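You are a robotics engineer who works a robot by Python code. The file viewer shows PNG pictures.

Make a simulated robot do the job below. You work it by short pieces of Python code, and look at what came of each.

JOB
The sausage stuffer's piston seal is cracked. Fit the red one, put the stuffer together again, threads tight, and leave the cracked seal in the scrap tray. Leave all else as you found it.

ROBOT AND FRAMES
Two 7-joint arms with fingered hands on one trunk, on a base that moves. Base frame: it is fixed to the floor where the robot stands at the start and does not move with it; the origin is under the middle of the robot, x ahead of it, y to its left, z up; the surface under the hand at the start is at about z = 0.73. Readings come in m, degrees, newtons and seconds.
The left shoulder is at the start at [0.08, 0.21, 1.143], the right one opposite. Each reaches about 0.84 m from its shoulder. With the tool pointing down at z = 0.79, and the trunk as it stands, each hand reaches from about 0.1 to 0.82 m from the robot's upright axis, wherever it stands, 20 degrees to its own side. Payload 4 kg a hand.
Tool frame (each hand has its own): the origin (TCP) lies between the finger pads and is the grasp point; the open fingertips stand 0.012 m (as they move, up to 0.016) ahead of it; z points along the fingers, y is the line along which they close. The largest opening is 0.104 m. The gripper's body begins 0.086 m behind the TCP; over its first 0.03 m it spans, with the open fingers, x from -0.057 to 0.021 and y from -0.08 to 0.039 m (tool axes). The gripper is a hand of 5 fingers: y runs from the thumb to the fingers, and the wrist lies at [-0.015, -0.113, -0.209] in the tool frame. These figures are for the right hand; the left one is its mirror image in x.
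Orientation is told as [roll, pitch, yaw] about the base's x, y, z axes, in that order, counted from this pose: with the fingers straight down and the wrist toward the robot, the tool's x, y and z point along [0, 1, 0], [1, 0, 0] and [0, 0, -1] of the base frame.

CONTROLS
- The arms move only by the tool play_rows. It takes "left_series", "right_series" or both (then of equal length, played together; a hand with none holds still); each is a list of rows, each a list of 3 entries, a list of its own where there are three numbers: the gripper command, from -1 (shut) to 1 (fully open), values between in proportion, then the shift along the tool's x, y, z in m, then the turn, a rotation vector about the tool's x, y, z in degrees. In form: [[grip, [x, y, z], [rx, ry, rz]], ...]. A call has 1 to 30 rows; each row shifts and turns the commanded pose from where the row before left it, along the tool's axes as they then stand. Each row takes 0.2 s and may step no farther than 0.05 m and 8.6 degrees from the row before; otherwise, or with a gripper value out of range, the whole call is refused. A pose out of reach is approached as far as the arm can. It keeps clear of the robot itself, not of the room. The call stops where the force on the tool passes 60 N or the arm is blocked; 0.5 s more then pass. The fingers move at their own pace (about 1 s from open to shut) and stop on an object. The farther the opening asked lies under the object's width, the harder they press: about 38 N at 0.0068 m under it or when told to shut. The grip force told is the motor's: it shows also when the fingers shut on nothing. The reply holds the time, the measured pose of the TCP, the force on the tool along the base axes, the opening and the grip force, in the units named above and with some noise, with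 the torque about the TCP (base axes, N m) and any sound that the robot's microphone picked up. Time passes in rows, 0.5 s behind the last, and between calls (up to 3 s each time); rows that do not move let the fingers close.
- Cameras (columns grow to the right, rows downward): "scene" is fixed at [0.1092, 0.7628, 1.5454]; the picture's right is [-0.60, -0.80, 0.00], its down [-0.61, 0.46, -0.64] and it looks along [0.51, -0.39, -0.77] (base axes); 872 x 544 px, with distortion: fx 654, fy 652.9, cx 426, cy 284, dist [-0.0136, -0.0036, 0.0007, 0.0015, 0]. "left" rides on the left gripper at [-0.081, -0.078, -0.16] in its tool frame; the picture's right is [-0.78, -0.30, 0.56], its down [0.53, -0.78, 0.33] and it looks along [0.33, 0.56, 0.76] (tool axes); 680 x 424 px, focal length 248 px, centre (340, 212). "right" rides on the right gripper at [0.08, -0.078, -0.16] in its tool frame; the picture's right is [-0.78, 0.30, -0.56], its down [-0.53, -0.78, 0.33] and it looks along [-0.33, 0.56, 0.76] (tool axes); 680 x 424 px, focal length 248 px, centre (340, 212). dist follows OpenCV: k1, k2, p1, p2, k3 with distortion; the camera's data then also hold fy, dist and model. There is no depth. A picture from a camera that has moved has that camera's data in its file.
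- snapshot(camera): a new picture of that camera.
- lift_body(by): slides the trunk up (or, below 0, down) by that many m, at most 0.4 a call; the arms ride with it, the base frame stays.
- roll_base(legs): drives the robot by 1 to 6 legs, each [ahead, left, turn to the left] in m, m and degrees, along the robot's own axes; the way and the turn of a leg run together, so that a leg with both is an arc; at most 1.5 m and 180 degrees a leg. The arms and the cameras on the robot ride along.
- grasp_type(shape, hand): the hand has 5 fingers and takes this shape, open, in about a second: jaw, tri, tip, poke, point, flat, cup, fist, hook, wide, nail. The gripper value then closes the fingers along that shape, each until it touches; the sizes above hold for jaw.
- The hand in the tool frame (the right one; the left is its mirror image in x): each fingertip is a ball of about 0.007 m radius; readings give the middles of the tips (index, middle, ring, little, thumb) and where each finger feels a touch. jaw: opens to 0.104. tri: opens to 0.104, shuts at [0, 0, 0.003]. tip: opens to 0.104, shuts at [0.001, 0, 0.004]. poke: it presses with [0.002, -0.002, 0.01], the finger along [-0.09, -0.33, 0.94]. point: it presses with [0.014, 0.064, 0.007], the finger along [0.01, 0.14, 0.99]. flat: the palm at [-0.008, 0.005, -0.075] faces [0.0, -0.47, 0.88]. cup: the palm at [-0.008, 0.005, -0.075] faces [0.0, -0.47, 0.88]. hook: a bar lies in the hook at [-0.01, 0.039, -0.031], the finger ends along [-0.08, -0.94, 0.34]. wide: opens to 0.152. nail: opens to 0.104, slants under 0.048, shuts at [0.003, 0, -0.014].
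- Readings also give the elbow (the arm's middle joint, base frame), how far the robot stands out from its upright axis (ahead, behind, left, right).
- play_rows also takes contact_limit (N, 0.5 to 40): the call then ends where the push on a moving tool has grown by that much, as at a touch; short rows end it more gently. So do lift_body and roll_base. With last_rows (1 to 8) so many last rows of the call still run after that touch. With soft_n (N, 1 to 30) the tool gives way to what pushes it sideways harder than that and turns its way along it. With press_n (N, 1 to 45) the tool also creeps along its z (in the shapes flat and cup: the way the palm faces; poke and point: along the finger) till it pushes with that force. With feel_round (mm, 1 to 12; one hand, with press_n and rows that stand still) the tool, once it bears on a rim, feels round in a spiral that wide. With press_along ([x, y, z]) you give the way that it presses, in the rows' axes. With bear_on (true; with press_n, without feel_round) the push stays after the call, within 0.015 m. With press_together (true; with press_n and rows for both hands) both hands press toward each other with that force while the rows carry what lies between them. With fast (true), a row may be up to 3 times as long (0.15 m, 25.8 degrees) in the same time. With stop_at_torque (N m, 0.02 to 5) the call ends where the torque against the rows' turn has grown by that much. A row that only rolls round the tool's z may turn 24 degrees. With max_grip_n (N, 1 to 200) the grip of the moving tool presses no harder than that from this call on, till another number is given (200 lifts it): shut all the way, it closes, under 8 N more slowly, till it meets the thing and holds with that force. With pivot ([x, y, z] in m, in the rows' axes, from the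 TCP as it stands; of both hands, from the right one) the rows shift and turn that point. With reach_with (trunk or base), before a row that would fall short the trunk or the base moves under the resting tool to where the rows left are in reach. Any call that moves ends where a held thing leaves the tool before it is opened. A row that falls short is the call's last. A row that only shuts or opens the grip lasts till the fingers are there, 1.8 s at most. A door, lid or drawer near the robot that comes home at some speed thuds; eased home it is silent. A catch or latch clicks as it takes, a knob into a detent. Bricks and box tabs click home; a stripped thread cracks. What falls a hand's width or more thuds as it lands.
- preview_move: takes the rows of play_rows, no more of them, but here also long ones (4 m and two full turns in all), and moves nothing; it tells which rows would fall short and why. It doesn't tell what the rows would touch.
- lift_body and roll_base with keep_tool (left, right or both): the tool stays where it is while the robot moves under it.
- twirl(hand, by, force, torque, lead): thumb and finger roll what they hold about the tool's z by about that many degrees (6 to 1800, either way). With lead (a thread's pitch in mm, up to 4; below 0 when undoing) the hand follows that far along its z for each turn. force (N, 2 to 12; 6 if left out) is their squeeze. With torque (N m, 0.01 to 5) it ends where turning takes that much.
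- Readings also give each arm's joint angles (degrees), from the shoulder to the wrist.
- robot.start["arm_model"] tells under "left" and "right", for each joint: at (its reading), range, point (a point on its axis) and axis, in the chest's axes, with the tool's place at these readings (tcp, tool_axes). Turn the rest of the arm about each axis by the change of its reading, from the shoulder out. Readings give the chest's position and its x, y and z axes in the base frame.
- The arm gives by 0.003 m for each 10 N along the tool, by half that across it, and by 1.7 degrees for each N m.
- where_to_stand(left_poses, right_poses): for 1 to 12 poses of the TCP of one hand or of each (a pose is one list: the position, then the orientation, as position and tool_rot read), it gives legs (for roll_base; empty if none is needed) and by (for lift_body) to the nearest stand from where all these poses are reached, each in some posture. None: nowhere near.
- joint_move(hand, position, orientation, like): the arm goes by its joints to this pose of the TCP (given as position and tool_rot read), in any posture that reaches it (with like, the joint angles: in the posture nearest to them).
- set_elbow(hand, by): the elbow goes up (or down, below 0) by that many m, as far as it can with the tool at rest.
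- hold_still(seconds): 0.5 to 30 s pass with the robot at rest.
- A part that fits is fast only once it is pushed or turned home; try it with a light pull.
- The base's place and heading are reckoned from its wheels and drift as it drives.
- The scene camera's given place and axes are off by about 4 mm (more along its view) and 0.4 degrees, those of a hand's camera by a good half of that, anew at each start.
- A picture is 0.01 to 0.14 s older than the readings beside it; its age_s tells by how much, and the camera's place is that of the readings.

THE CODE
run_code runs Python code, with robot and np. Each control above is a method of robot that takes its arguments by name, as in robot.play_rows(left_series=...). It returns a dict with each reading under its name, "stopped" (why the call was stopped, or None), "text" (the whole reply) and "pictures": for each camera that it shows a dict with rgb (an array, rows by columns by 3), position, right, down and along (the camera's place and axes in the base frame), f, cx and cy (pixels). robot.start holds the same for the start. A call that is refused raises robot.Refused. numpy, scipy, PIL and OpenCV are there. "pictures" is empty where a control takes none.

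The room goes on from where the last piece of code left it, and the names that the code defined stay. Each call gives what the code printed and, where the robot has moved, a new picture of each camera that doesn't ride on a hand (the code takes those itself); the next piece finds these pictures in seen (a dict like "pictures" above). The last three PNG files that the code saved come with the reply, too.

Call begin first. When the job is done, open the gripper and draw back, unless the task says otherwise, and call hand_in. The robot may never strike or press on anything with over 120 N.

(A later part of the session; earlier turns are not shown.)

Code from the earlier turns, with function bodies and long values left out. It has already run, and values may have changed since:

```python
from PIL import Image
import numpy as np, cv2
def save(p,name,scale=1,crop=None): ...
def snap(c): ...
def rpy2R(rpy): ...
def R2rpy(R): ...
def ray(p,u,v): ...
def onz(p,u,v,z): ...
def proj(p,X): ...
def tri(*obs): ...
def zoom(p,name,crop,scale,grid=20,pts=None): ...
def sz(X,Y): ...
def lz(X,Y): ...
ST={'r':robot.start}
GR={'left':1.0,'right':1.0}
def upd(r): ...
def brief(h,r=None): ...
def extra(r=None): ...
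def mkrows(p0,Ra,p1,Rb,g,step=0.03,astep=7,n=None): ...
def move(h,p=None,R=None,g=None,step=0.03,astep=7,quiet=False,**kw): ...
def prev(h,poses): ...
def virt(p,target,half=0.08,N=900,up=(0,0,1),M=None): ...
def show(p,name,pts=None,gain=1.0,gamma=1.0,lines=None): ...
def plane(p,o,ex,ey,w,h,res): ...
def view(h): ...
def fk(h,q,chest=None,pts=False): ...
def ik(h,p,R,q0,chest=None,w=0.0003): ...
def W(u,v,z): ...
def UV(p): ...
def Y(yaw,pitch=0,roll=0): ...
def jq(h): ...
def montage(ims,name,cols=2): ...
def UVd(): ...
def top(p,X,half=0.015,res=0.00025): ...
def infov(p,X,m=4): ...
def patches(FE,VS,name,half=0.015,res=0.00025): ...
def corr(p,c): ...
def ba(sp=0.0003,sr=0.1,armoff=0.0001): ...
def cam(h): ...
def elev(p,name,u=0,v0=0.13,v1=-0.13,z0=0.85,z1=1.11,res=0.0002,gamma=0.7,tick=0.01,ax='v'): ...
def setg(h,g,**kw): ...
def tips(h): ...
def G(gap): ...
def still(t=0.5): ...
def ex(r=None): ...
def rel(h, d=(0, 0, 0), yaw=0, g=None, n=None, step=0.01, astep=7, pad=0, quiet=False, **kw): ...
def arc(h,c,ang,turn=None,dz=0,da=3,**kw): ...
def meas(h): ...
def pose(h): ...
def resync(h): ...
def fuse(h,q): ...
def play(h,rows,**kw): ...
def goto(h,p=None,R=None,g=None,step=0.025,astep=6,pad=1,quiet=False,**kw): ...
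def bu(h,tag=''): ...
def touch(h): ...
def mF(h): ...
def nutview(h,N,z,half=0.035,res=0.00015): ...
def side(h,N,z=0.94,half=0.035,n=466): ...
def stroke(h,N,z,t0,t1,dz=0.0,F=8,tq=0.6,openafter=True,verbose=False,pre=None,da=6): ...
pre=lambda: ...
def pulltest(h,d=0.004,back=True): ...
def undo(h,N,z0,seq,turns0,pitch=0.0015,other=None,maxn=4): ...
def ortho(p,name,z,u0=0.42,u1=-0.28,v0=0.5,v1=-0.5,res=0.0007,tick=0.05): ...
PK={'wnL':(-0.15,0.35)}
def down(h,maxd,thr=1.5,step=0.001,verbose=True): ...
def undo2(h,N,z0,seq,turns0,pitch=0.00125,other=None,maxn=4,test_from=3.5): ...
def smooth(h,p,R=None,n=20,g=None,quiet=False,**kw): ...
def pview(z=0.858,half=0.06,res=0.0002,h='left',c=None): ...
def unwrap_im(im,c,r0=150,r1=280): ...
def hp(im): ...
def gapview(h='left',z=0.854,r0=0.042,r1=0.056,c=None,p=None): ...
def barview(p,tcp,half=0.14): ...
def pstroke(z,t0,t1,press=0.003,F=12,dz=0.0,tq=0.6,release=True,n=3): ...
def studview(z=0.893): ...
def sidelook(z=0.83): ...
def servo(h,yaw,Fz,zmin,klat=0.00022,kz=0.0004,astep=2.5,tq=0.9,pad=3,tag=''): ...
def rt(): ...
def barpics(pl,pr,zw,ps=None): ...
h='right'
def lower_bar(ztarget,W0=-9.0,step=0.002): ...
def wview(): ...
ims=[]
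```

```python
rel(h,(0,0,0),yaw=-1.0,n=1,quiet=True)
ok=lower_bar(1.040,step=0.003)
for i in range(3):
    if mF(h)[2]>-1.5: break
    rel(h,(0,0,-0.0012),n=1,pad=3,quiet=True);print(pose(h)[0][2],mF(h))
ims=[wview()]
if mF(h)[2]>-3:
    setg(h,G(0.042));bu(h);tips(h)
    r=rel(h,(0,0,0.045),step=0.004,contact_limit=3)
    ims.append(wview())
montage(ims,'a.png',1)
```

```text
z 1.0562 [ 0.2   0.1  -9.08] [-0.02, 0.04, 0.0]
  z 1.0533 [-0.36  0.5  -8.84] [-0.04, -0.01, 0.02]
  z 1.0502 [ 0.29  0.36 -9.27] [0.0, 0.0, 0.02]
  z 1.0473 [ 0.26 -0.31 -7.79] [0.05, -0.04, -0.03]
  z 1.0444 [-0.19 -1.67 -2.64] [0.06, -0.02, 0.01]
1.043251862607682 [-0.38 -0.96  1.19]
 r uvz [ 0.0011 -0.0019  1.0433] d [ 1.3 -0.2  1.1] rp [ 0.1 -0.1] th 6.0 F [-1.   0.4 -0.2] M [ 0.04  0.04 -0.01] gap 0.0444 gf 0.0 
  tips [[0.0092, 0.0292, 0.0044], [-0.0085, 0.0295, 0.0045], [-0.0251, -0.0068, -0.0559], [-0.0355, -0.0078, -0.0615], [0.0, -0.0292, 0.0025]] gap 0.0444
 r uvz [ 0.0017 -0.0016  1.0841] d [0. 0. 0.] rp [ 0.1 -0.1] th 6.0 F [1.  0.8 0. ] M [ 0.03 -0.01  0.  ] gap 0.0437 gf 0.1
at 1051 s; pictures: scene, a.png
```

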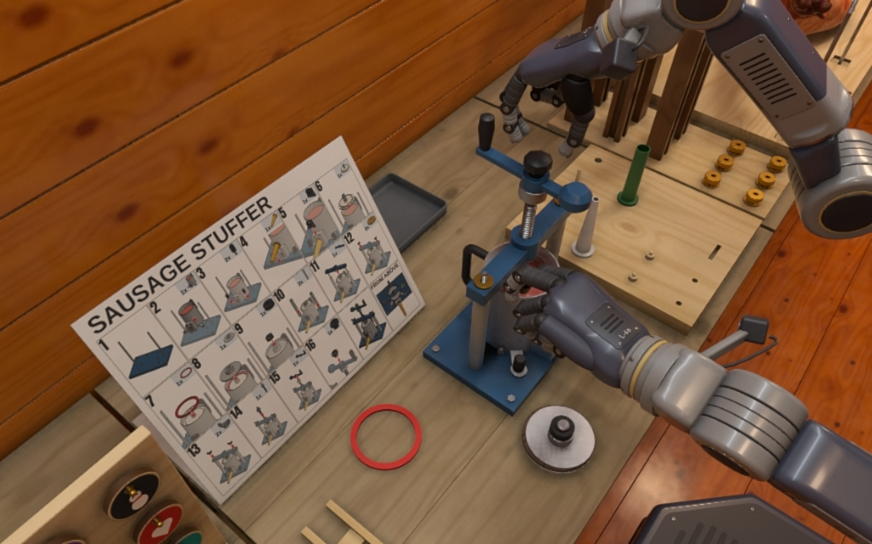

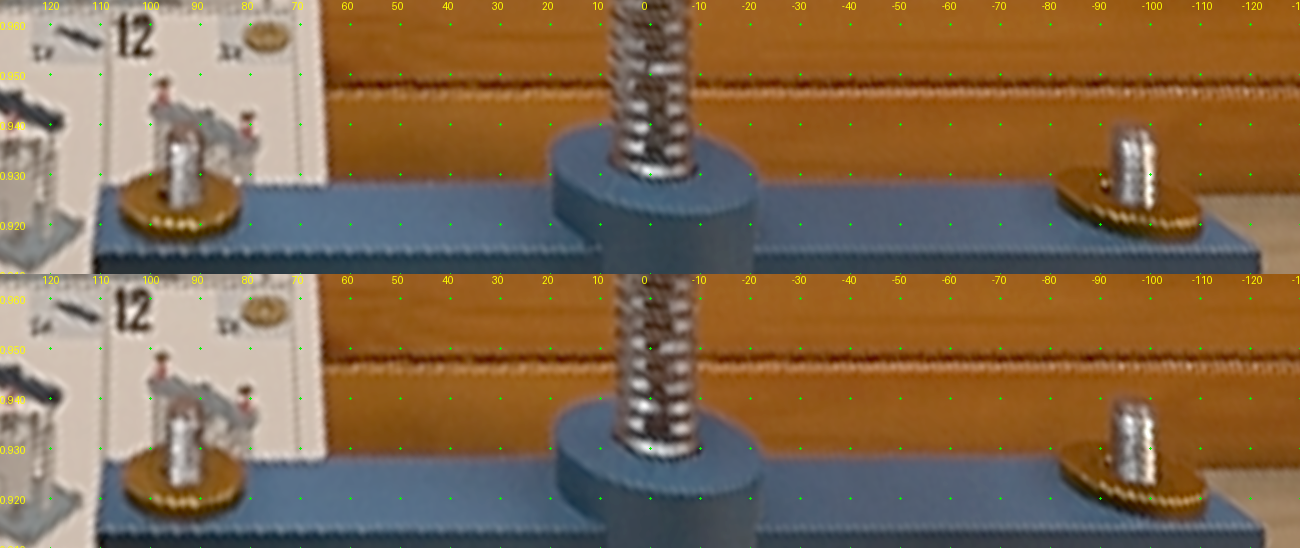

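```python
goto('right',W(-0.03,-0.10,1.12),Y(10),quiet=True)
goto('right',W(-0.12,-0.20,1.0),Y(20),quiet=True)
h='left'
goto(h,W(-0.13,0.16,0.92),Y(-20),quiet=True)
PP=np.array(PK['piston'])
goto(h,W(PP[0]+0.02,PP[1]+0.04,0.85),Y(-20),quiet=True);Ta=cam('left')
prev(h,[(W(-0.12,0.26,0.85),Y(-70,-20)),(W(-0.075,0.185,0.775),Y(-90,-45))])
ims=[top(Ta,W(*PP,z),0.06,0.0002) for z in (0.769,0.735)]
for im in ims: im[300,::6]=(0,255,0);im[::6,300]=(0,255,0)
montage(ims,'a.png')
```

```text
left hand would fall short: row 2 (row 2: joint 4 at its end (1 is at the shoulder); short by 0.039 m and 11.0 degrees; the last pose is in reach with the trunk moved by -0.2 m; with reach_with the robot looks for a place from which the rows are in reach)
left fingertips at the last pose, as now bent (base frame): [[0.39, 0.428, 0.795], [0.407, 0.432, 0.795], [0.407, 0.503, 0.81], [0.416, 0.51, 0.813], [0.388, 0.476, 0.749]]
at 1058 s; pictures: scene, a.png
```

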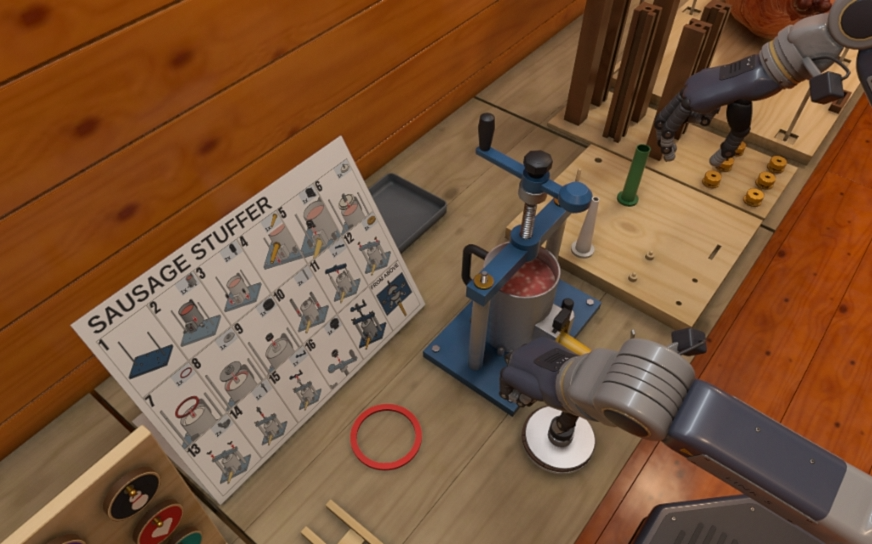

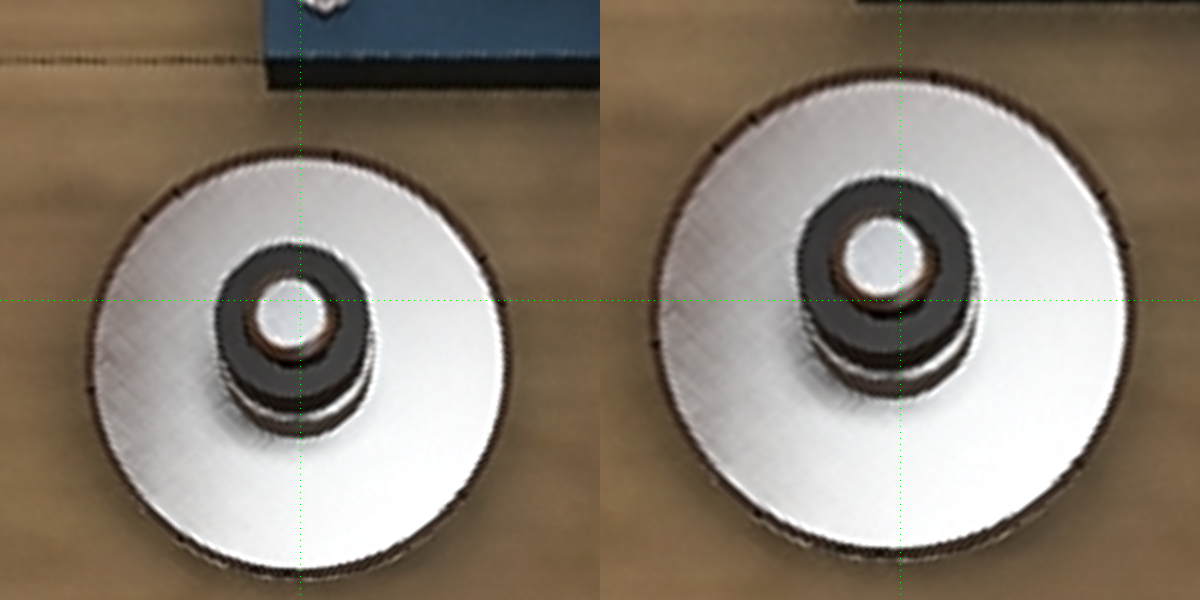

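```python
PP=np.array([-0.1578,0.1166])
goto(h,W(-0.14,0.22,0.95),Y(-10),g=-0.8,quiet=True)
goto('right',W(-0.14,-0.22,1.04),Y(20),quiet=True)
r=upd(robot.lift_body(by=-0.10));resync('left');resync('right');bu('left');bu('right');jq('left');jq('right')
prev(h,[(W(-0.12,0.21,0.82),Y(-10,-30)),(W(-0.12,0.20,0.778),Y(-10,-55))])
```

```text
l uvz [-0.1411  0.2196  0.8526] d [0. 0. 0.] rp [ 0.2 -0.2] th -10.4 F [ 0.6  0.5 -0.6] M [0.02 0.03 0.  ] gap 0.0086 gf 0.2 
 r uvz [-0.14   -0.2216  0.9401] d [0. 0. 0.] rp [0.2 0.1] th 19.9 F [0.3 0.  0.3] M [-0.03  0.01 -0.01] gap 0.0437 gf 0.1 
  q [-3.2, 5.5, 24.0, 117.2, 16.5, -89.5, -27.4] elbow [-0.4778  0.1585  0.8831]
  q [-4.7, 19.9, 11.9, 124.5, 12.8, -109.9, -19.1] elbow [-0.4017 -0.2387  0.8962]
every row is in reach
left fingertips at the last pose, as now bent (base frame): [[0.356, 0.451, 0.784], [0.355, 0.468, 0.784], [0.294, 0.48, 0.803], [0.287, 0.491, 0.806], [0.34, 0.458, 0.764]]
at 1062 s; pictures: scene
```

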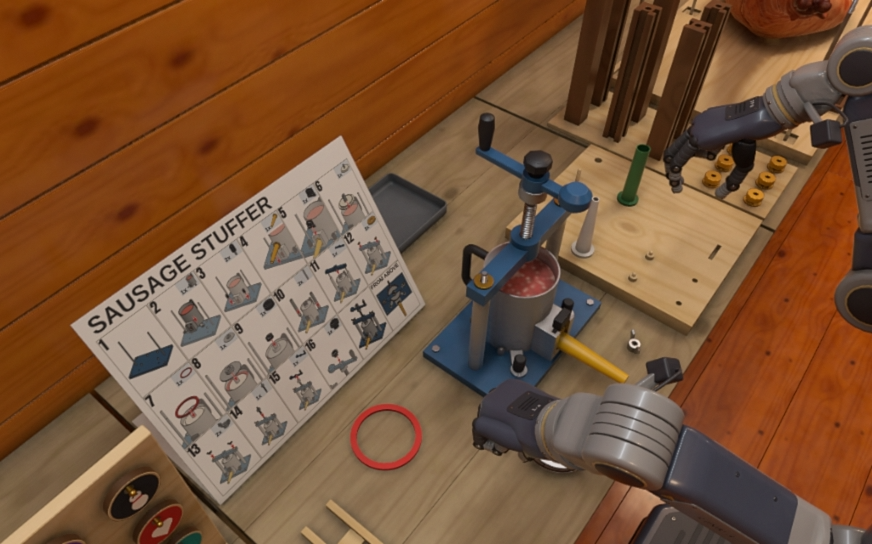

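```python
def pside(c=None,name=None):
    goto(h,W(-0.12,0.21,0.83),Y(-10,-30),quiet=True)
    goto(h,W(-0.115,0.20,0.778),Y(-10,-55),quiet=True,contact_limit=5)
    E=cam('left')
    goto(h,W(-0.12,0.21,0.83),Y(-10,-30),quiet=True)
    return E
def pel(E,c=None,name=None,res=0.0001):
    c=PP if c is None else c
    return elev(E,name,u=c[0],v0=c[1]+0.06,v1=c[1]-0.06,z0=0.70,z1=0.785,res=res,tick=0.005)
P1=pside();print(UV(P1['position']));pel(P1,name='a.png');save(P1,'b.png',1.5)
```

```text
[-0.3024  0.1491  0.8052]
at 1068 s; pictures: scene, a.png, b.png
```

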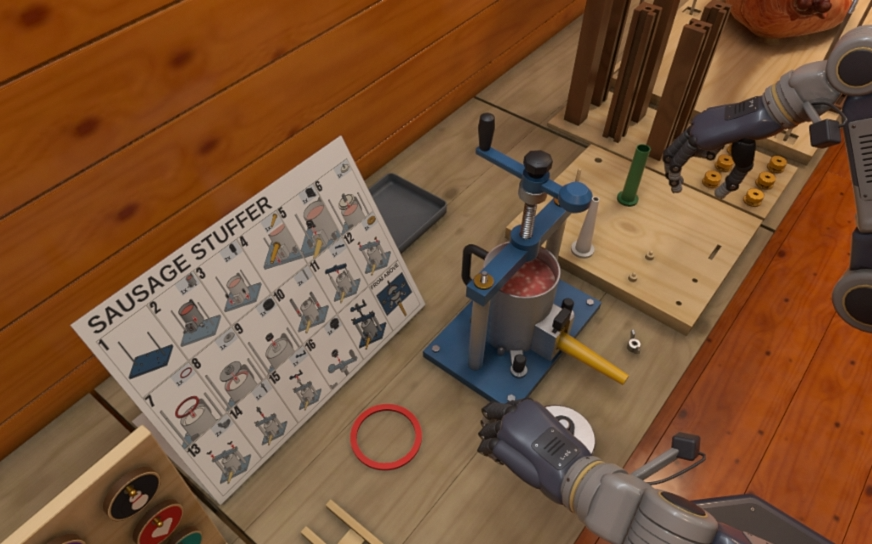

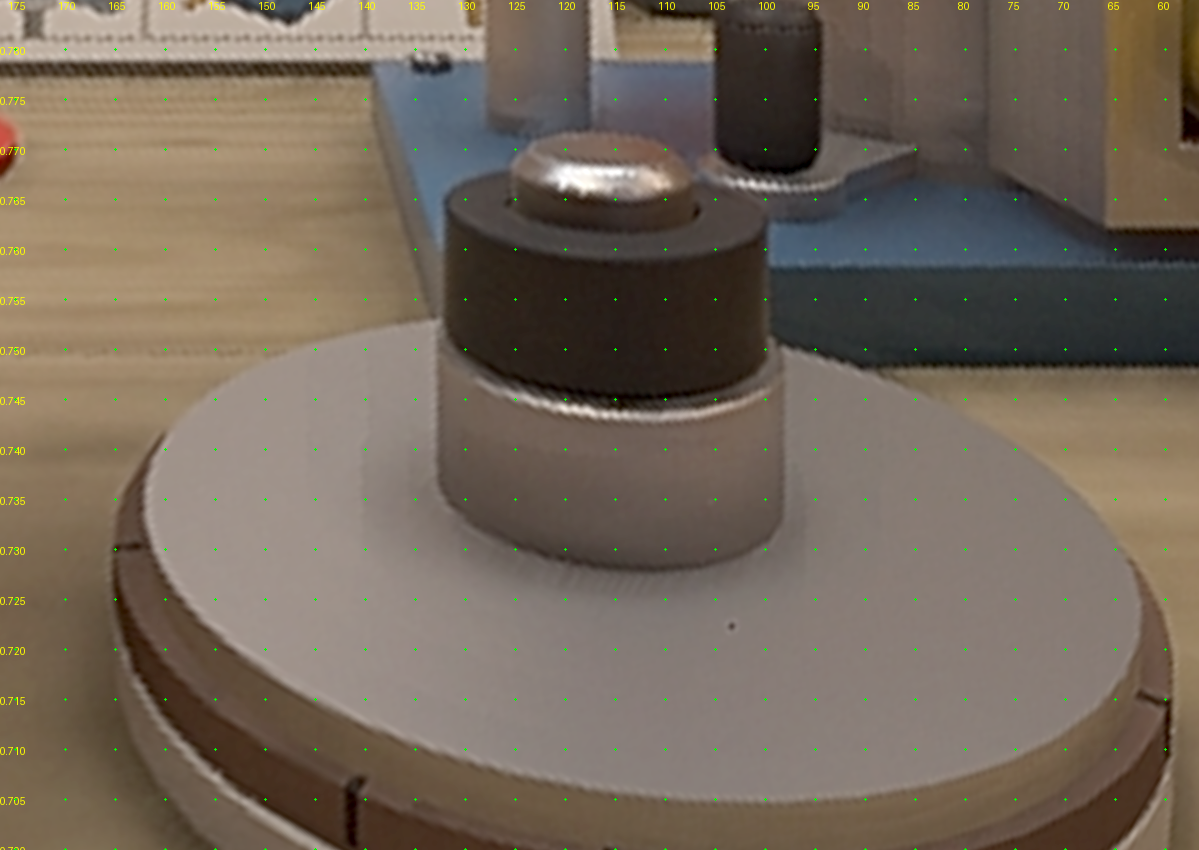

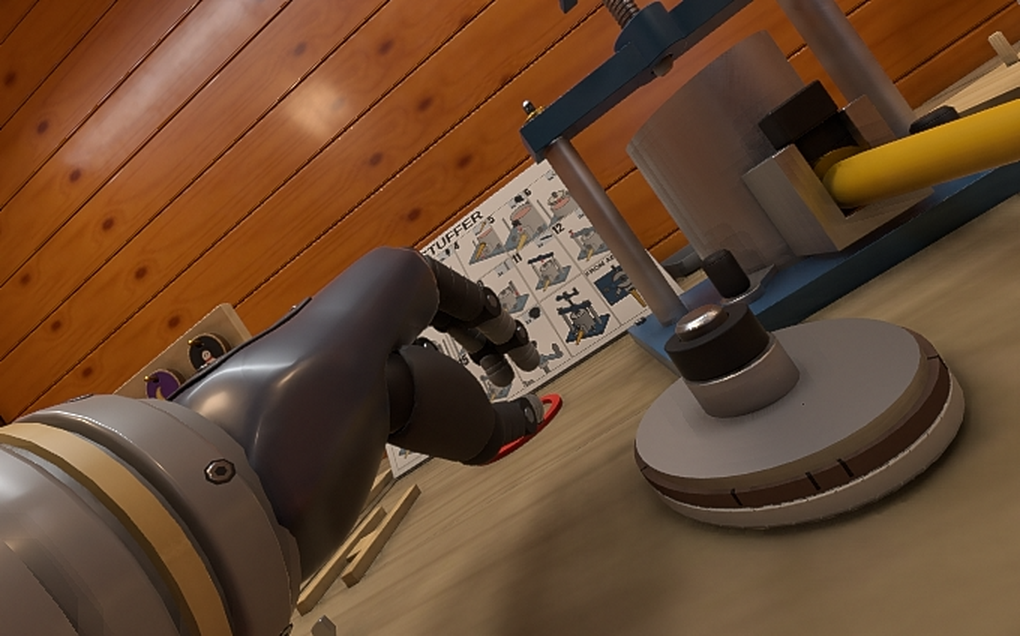

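```python
PC=PP.copy()
def tview(c=None):
    c=PC if c is None else c
    goto(h,W(c[0]+0.02,c[1]+0.04,0.85),Y(-20),quiet=True);a=cam('left')
    im=top(a,W(*c,0.732),0.06,0.0002);im[300,::6]=(0,255,0);im[::6,300]=(0,255,0);return im
goto(h,W(-0.13,0.17,0.84),Y(-15),g=G(0.05),quiet=True)
ims=[tview()]
for k in range(2):
    goto(h,W(*PC,0.80),Y(-50),quiet=True)
    pstroke(0.761+0.0005*k,-100,35,press=0.003,F=15,dz=0.0005)
    goto(h,W(*PC,0.80),Y(0),quiet=True);ims.append(tview())
P2=pside();pel(P2,name='b.png')
montage(ims,'a.png',3)
```

```text
start l uvz [-0.1574  0.1168  0.7584] d [ 1.1 -0.4  2.9] rp [ 0.1 -0.1] th -100.1 F [-1.1 -0.7  5. ] M [-0.01 -0.01 -0.03] gap 0.0238 gf 15.0 
      l uvz [-0.1571  0.1168  0.7588] d [1.4 0.  2.3] rp [ 0.3 -0.4] th -55.4 F [0.6 0.2 4.8] M [ 0.02 -0.   -0.07] gap 0.0241 gf 15.1 
      l uvz [-0.1568  0.1167  0.7594] d [ 0.9 -0.3  1.8] rp [-0.1 -0.4] th -10.0 F [0.  0.5 2.4] M [-0.03 -0.   -0.04] gap 0.0241 gf 15.0 
      l uvz [-0.1566  0.1168  0.7595] d [0.5 0.6 1.3] rp [-0.3 -0.7] th 34.8 F [-0.3  0.8  4.1] M [ 0.02  0.03 -0.07] gap 0.0228 gf 15.2 
start l uvz [-0.1584  0.1165  0.7583] d [-1.1 -0.6  1.6] rp [ 0.  -0.1] th -99.9 F [-1.2  1.   5.6] M [ 0.    0.01 -0.04] gap 0.023 gf 15.7 
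      l uvz [-0.1585  0.1164  0.7591] d [-0.2 -0.4  3.2] rp [-0.3 -0.3] th -55.0 F [0.8 0.4 2.9] M [-0.03 -0.03 -0.07] gap 0.023 gf 14.9 
      l uvz [-0.1586  0.1164  0.7598] d [-0.2 -0.1  2.3] rp [-0.1  0. ] th -10.4 F [ 0.3 -1.2  2.6] M [ 0.02  0.05 -0.05] gap 0.0235 gf 15.3 
      l uvz [-0.158   0.1163  0.7595] d [ 1.5 -0.4 -0.6] rp [ 0.1 -0.5] th 35.0 F [-0.1  0.   2.1] M [-0.03  0.09 -0.07] gap 0.0237 gf 15.1
at 1116 s; pictures: scene, b.png, a.png
```

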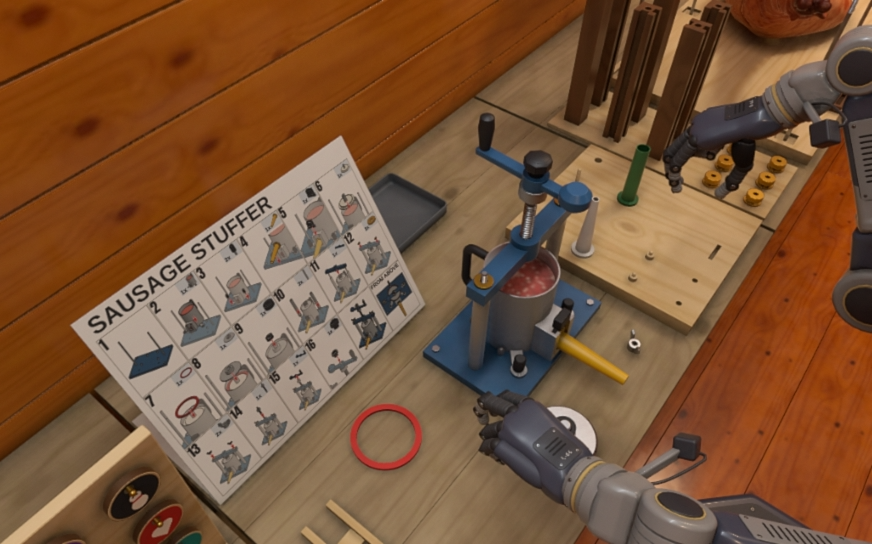

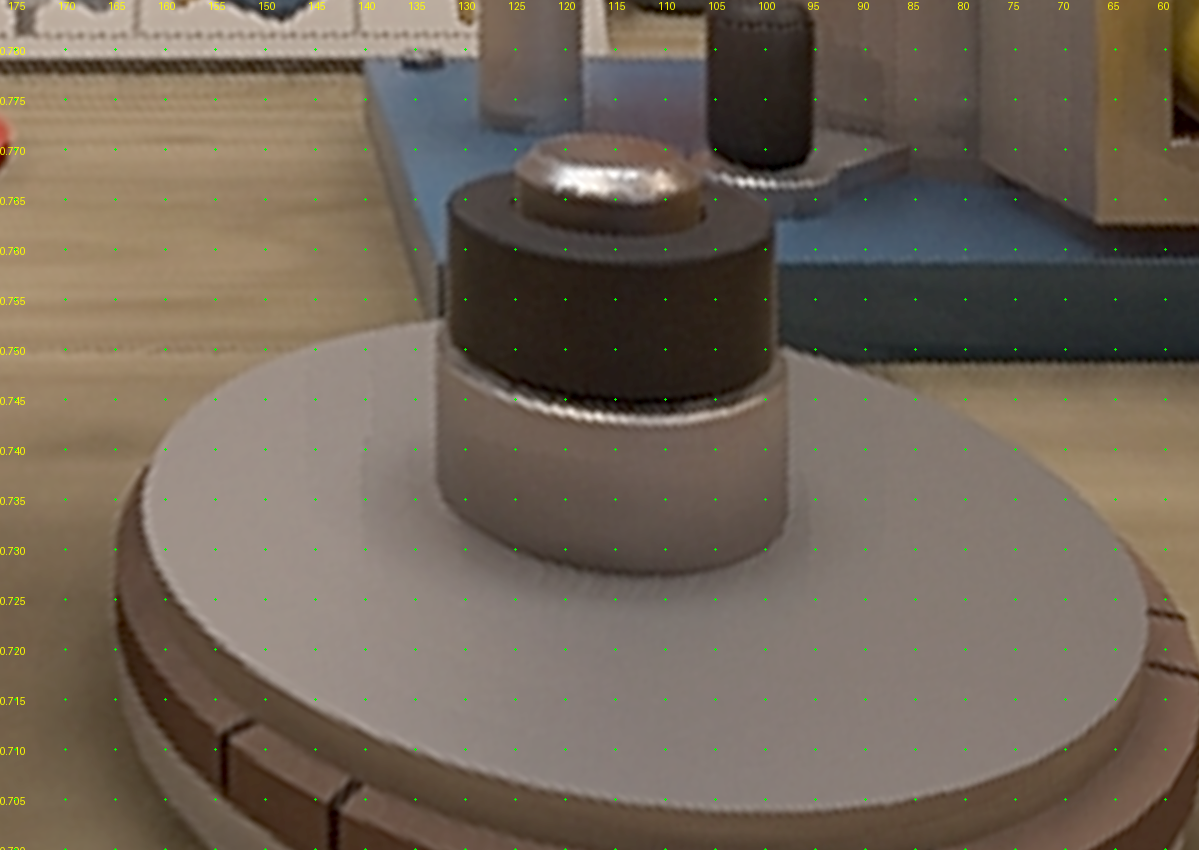

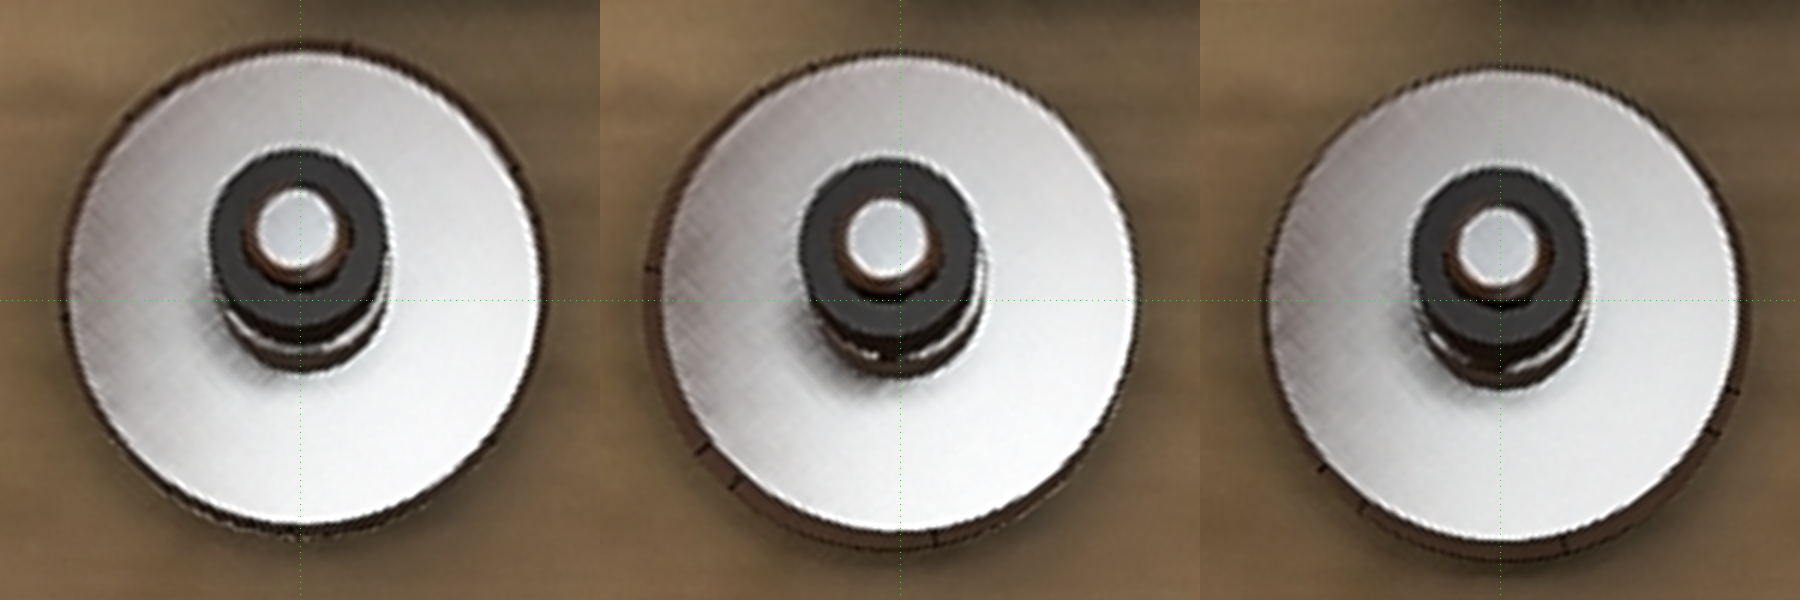

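```python
PC=np.array([-0.1595,0.1162])
goto(h,W(*PC,0.81),Y(-20),g=G(0.05),quiet=True)
goto(h,W(*PC,0.7595),Y(-20),step=0.008,quiet=True)
setg(h,-1,max_grip_n=12);still(0.5);bu(h);print(touch(h))
rel(h,(0,0,0.008),n=3,quiet=True)
PC=np.array([-0.160,0.180])
goto(h,W(*PC,0.767),Y(-20),step=0.008,quiet=True)
goto(h,W(*PC,0.7590),Y(-20),step=0.002);setg(h,G(0.05))
goto(h,W(*PC,0.81),Y(-20),step=0.01,quiet=True)
im=tview();Image.fromarray(im).save('a.png')
goto(h,W(-0.10,0.25,0.87),Y(-50),quiet=True)
upd(robot.grasp_type(shape='point',hand='right'));GR['right']=1;tips('right')
setg('right',-1);tips('right');setg('right',1);tips('right')
print(ST['r']['text'])
```

```text
l uvz [-0.1601  0.116   0.7594] d [ 0.4 -0.6 -0.4] rp [-0.3  0.3] th -20.0 F [-0.4 -0.3  0.3] M [-0.04 -0.03  0.02] gap 0.0219 gf 11.3 
[[-0.0075, 0.0116, 0.0046], [0.007, 0.0137, 0.0039], None, None, [0.0022, -0.0148, 0.0028]]
 l uvz [-0.16    0.1803  0.7591] d [-0.   1.2  0.3] rp [0. 0.] th -20.2 F [ 0.6 -0.5 -1.7] M [-0.01  0.01 -0.03] gap 0.0206 gf 12.5 
  > left_touch: [[-0.0076, 0.0113, 0.0045], [0.0071, 0.0147, 0.0038], -, -, [0.0021, -0.0152, 0.0027]]
  tips [[0.0144, 0.0647, -0.0026], [-0.01, -0.0069, -0.0518], [-0.0242, -0.0104, -0.0565], [-0.0378, -0.0109, -0.0617], [0.0176, 0.0331, -0.0275]] gap 0.0
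  tips [[0.0144, 0.0617, 0.0002], [-0.0096, -0.0073, -0.0566], [-0.025, -0.0095, -0.0619], [-0.0375, -0.0089, -0.0667], [0.0178, 0.032, -0.0268]] gap 0.096
  tips [[0.0144, 0.0617, 0.0002], [-0.0096, -0.0073, -0.0566], [-0.025, -0.0095, -0.0619], [-0.0375, -0.0089, -0.0667], [0.0178, 0.032, -0.0268]] gap 0.096
time_s: 1140.1
left_position: [0.3526, 0.5129, 0.871]
left_tool_rot: [0.1, 0.0, -36.3]
left_wrist_force: [-0.1, -0.1, -0.3]
left_mean force: [-0.4, -0.41, -0.51]
left_moment: [0.01, -0.01, 0.02]
left_finger_gap: 0.0493
left_gripper_force: 0.1
left_shape: tri
left_fingertips: [[-0.0091, 0.0315, 0.0053], [0.009, 0.0327, 0.0036], [0.0252, -0.0068, -0.0555], [0.0359, -0.008, -0.0619], [-0.0007, -0.0329, 0.003]]
left_joint angles: [30.3, 27.7, -2.6, 93.4, 39.6, -107.5, -61.5]
left_elbow: [0.0818, 0.428, 0.9059]
right_position: [0.4274, 0.0464, 0.9398]
right_tool_rot: [0.2, 0.1, 33.8]
right_wrist_force: [0.3, -0.3, -0.2]
right_mean force: [-0.22, -0.24, 0.27]
right_moment: [0.02, -0.01, 0.0]
right_finger_gap: 0.096
right_gripper_force: 0.1
right_shape: point
right_fingertips: [[0.0144, 0.0617, 0.0002], [-0.0096, -0.0073, -0.0566], [-0.025, -0.0095, -0.0619], [-0.0375, -0.0089, -0.0667], [0.0178, 0.032, -0.0268]]
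right_joint angles: [-4.7, 20.3, 12.0, 124.5, 12.8, -110.4, -19.1]
right_elbow: [0.1795, -0.0329, 0.8968]
right joints allow a turn about the tool's z of: [230.0, -210.0]
trunk travel left (down, up): [-0.558, 0.282]
robot x, y, heading: [-0.0316, 0.116, 14.4]
stands out: [0.53, 0.27, 0.441, 0.279]
chest position: [-0.0276, 0.12, 1.1828]
chest axes: [[0.9694, 0.2456, -0.0021], [-0.2456, 0.9694, -0.0004], [0.002, 0.0009, 1.0]]
at 1140 s; pictures: scene, a.png
```

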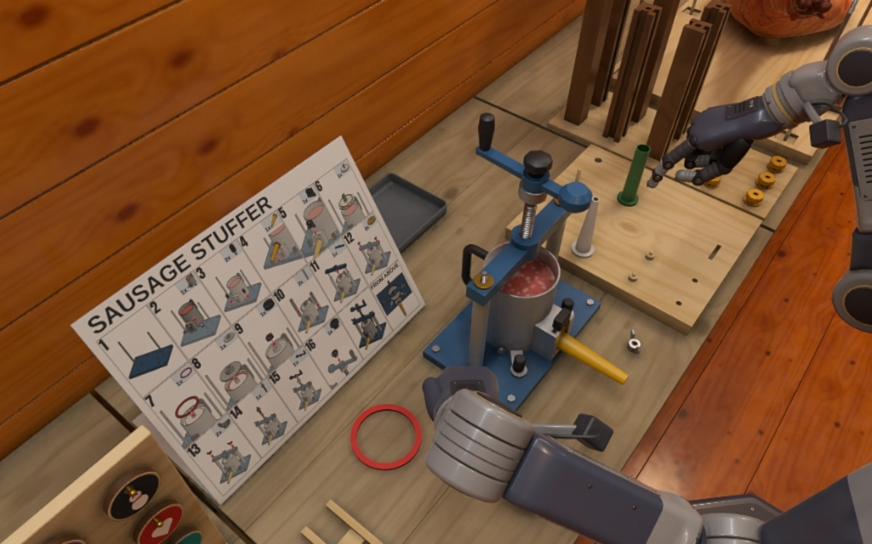

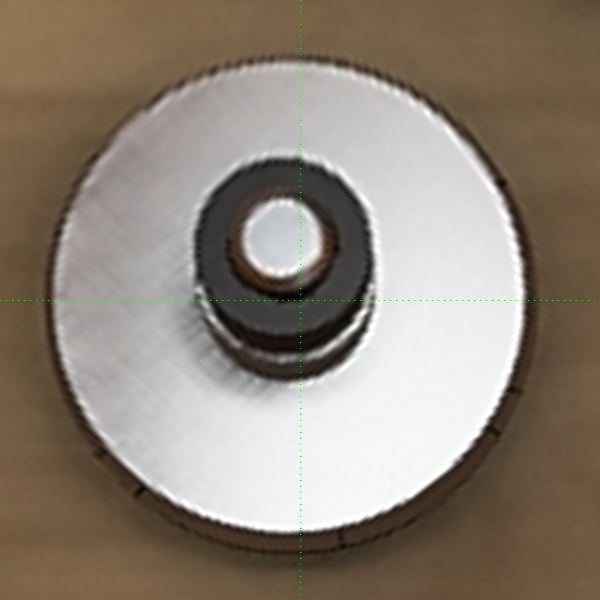

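```python
PC=np.array([-0.160,0.182])
TIP=np.array([0.0144,0.062,0.0])
def hold_pose(z,az=235,rad=0.036,th=55,pitch=-18):
    R=Y(th,pitch);tip=W(PC[0]+rad*np.cos(np.radians(az)),PC[1]+rad*np.sin(np.radians(az)),z);return tip-R@TIP,R
p,R=hold_pose(0.86);p2,_=hold_pose(0.742);print(UV(p2))
prev('right',[(W(-0.2,-0.05,0.88),Y(45,-10)),(p,R),(p2,R)])
```

```text
[-0.2027  0.0959  0.7228]
every row is in reach
right fingertips at the last pose, as now bent (base frame): [[0.298, 0.398, 0.74], [0.29, 0.312, 0.773], [0.303, 0.303, 0.777], [0.314, 0.298, 0.782], [0.281, 0.364, 0.756]]
at 1140 s; pictures: scene
```

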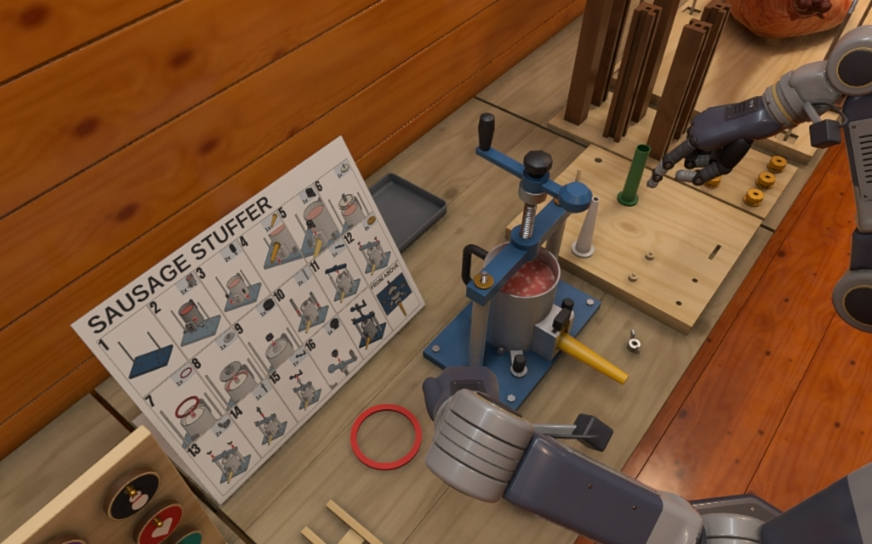

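```python
HP=dict(az=232,rad=0.036,th=48,pitch=-18)
goto('right',W(-0.21,-0.05,0.87),Y(40,-10),quiet=True)
p,R=hold_pose(0.84,**HP);goto('right',p,R,quiet=True);jq('right')
p,R=hold_pose(0.765,**HP);goto('right',p,R,step=0.01,contact_limit=4);jq('right')
i1=top(cam('right'),W(*PC,0.735),0.07,0.00025)
p,R=hold_pose(0.735,**HP);goto('right',p,R,step=0.002,contact_limit=3);jq('right')
still(0.5);print(mF('right'),touch('right'));tips('right')
i2=top(cam('right'),W(*PC,0.735),0.07,0.00025);montage([i1,i2],'a.png');save(cam('left'),'b.png',1.5)
```

```text
q [-34.1, 1.7, -17.9, 104.5, -4.2, -51.5, 5.2] elbow [-0.491  -0.2611  0.8831]
 r uvz [-0.2108  0.0997  0.7458] d [ 0.2 -0.8 -0.1] rp [ -0.1 -17.7] th 48.0 F [-0.3  0.5 -0.1] M [ 0.02 -0.   -0.02] gap 0.096 gf 0.1 
  q [-33.2, -1.8, -17.4, 92.8, -4.6, -36.4, 4.7] elbow [-0.5068 -0.2713  0.887 ]
 r uvz [-0.2112  0.0989  0.7219] d [0. 0. 0.] rp [ -0.1 -18.3] th 48.0 F [-0.5 -0.3  2.8] M [ 0.09 -0.06  0.04] gap 0.0 gf 0.1 STOP stopped in row 14 (right hand): the force on the tool changed by as much as was asked; the commanded pose now lies on the row's line, as far along as the tool got
  > right_touch: [[0.0147, 0.0622, 0.0052], -, -, -, -]
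  > stopped in row 14 (right hand): the force on the tool changed by as much as was asked; the commanded pose now lies on the row's line, as far along as the tool got
  q [-33.0, -2.3, -17.4, 88.6, -5.2, -31.0, 5.2] elbow [-0.5073 -0.2749  0.8834]
[-0.16  0.11  2.12] [[0.0133, 0.0614, 0.0051], None, None, None, None]
  tips [[0.0142, 0.0633, 0.0], [-0.0096, -0.0073, -0.0566], [-0.025, -0.0095, -0.0619], [-0.0375, -0.0089, -0.0667], [0.0178, 0.032, -0.0268]] gap 0.096
at 1151 s; pictures: scene, a.png, b.png
```

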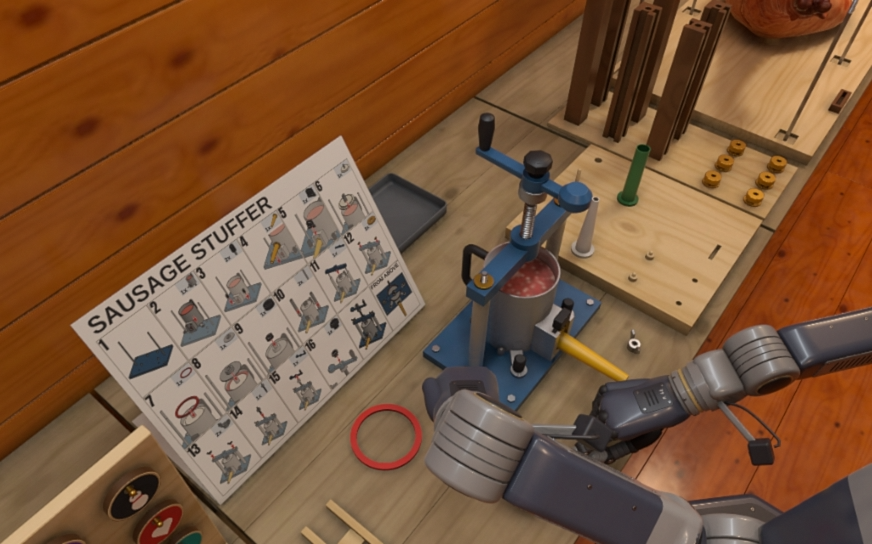

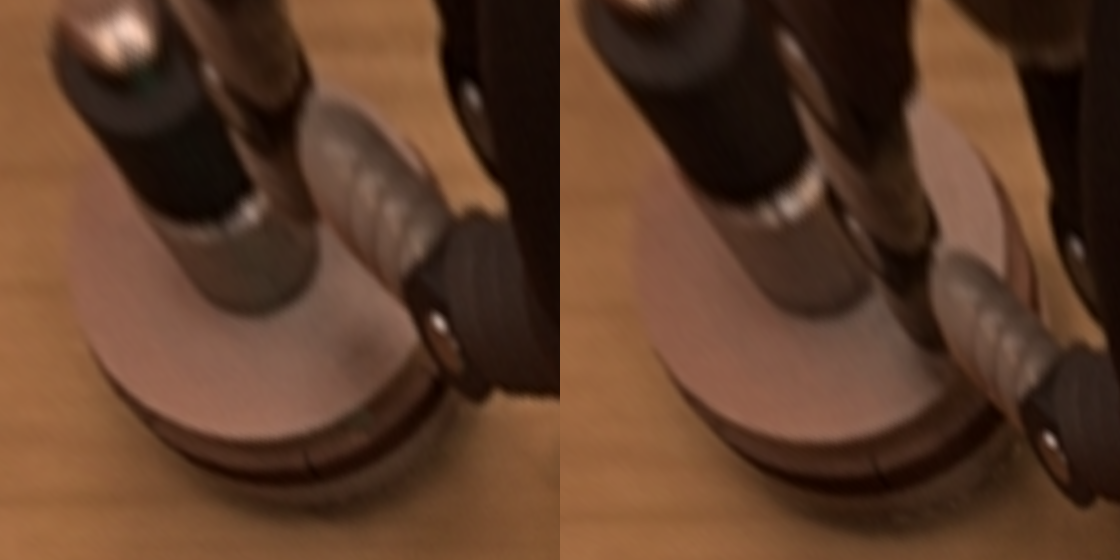

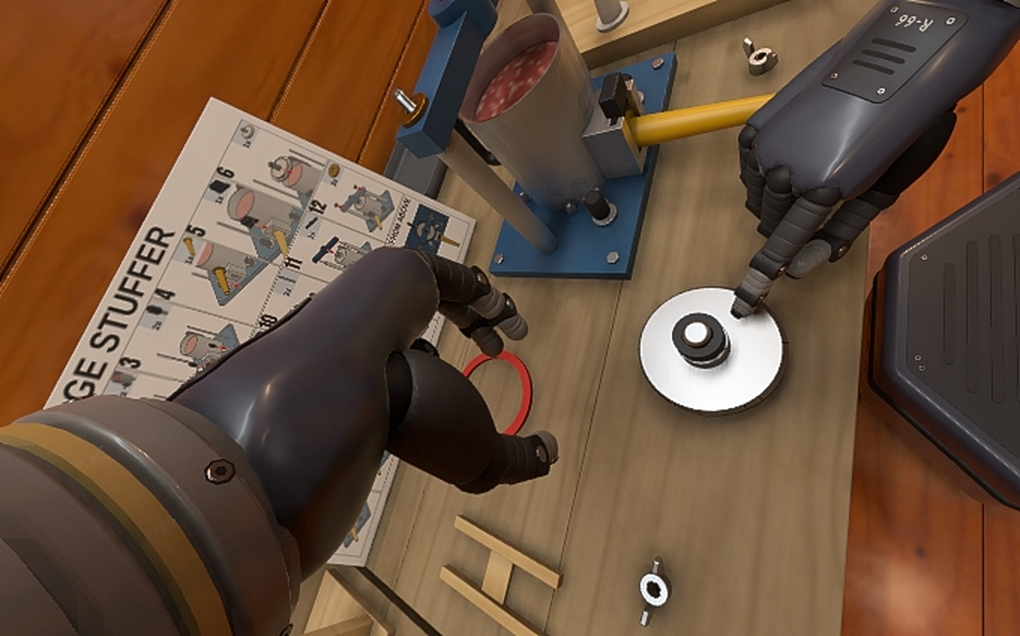

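```python
def bear(hh,Fz,n=14,klat=0.00025):
    for i in range(n):
        F=mF(hh)
        if abs(F[2]-Fz)<1.0 and np.hypot(F[0],F[1])<1.5: break
        d=(klat*F[0],klat*F[1],float(np.clip(0.0005*(F[2]-Fz),-0.002,0.003)))
        r=rel(hh,d,n=1,pad=4,quiet=True);print('  ',UV(meas(hh)[0]),mF(hh),r[hh+'_fingertips'][0],r['stopped'] or '')
        if r['stopped']:break
bear('right',18)
save(cam('left'),'b.png',1.5);Image.fromarray(top(cam('left'),W(*PC,0.735),0.07,0.00025)).save('a.png')
```

```text
[-0.211   0.099   0.7215] [-0.67 -0.99  4.27] [0.0139, 0.0636, -0.0004] 
   [-0.2101  0.1015  0.72  ] [ 0.08 -0.03  4.73] [0.0144, 0.0628, -0.0004] 
   [-0.2096  0.1017  0.72  ] [-0.01 -0.18  7.26] [0.0143, 0.0628, -0.0001] 
   [-0.2094  0.1014  0.7203] [-0.36 -0.56  8.86] [0.0143, 0.0628, -0.0001] 
   [-0.2091  0.1014  0.7187] [-0.56 -0.7  10.64] [0.0143, 0.0626, -0.0017] 
   [-0.2088  0.1016  0.7184] [-0.56 -0.78 12.11] [0.0143, 0.0626, -0.0017] 
   [-0.2091  0.1012  0.7177] [-0.62 -0.93 14.19] [0.0141, 0.0645, -0.0005] 
   [-0.2088  0.1008  0.7182] [-0.47 -0.83 15.81] [0.0139, 0.0622, -0.0011] 
   [-0.2091  0.1009  0.7178] [-0.65 -0.62 17.05] [0.0145, 0.0646, -0.0008]
at 1162 s; pictures: scene, b.png, a.png
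```

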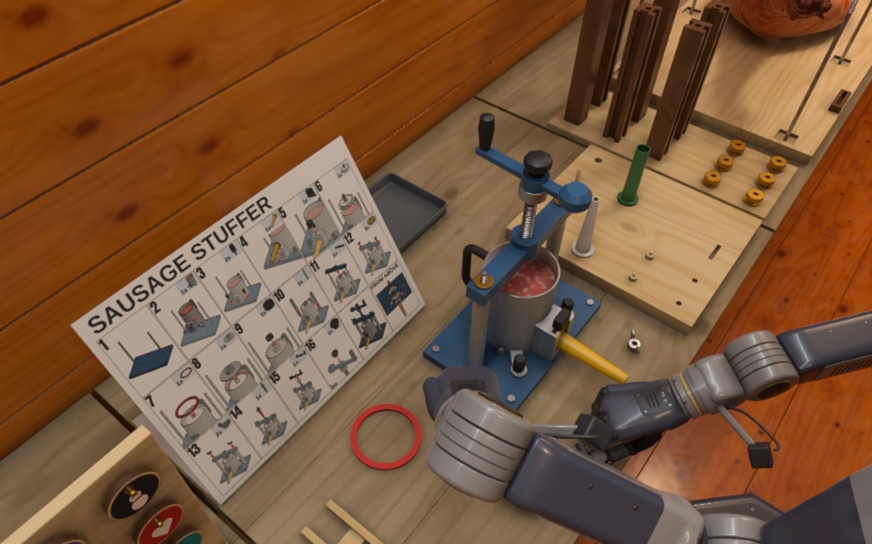

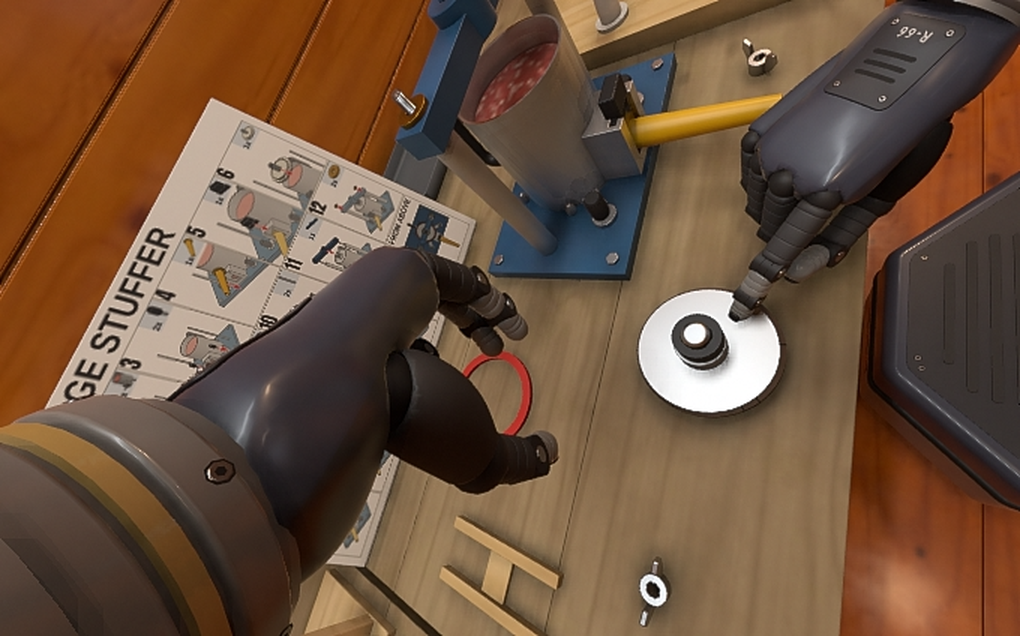

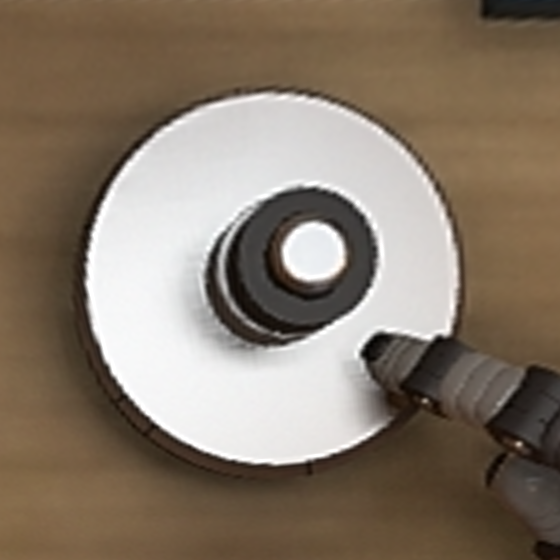

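```python
pl=cam('left'); pr=cam('right'); ps=snap('scene')
save(pl,'l.png',2); save(pr,'r.png',2); save(ps,'s.png',2)
```

```text
at 1162 s; pictures: l.png, r.png, s.png
```

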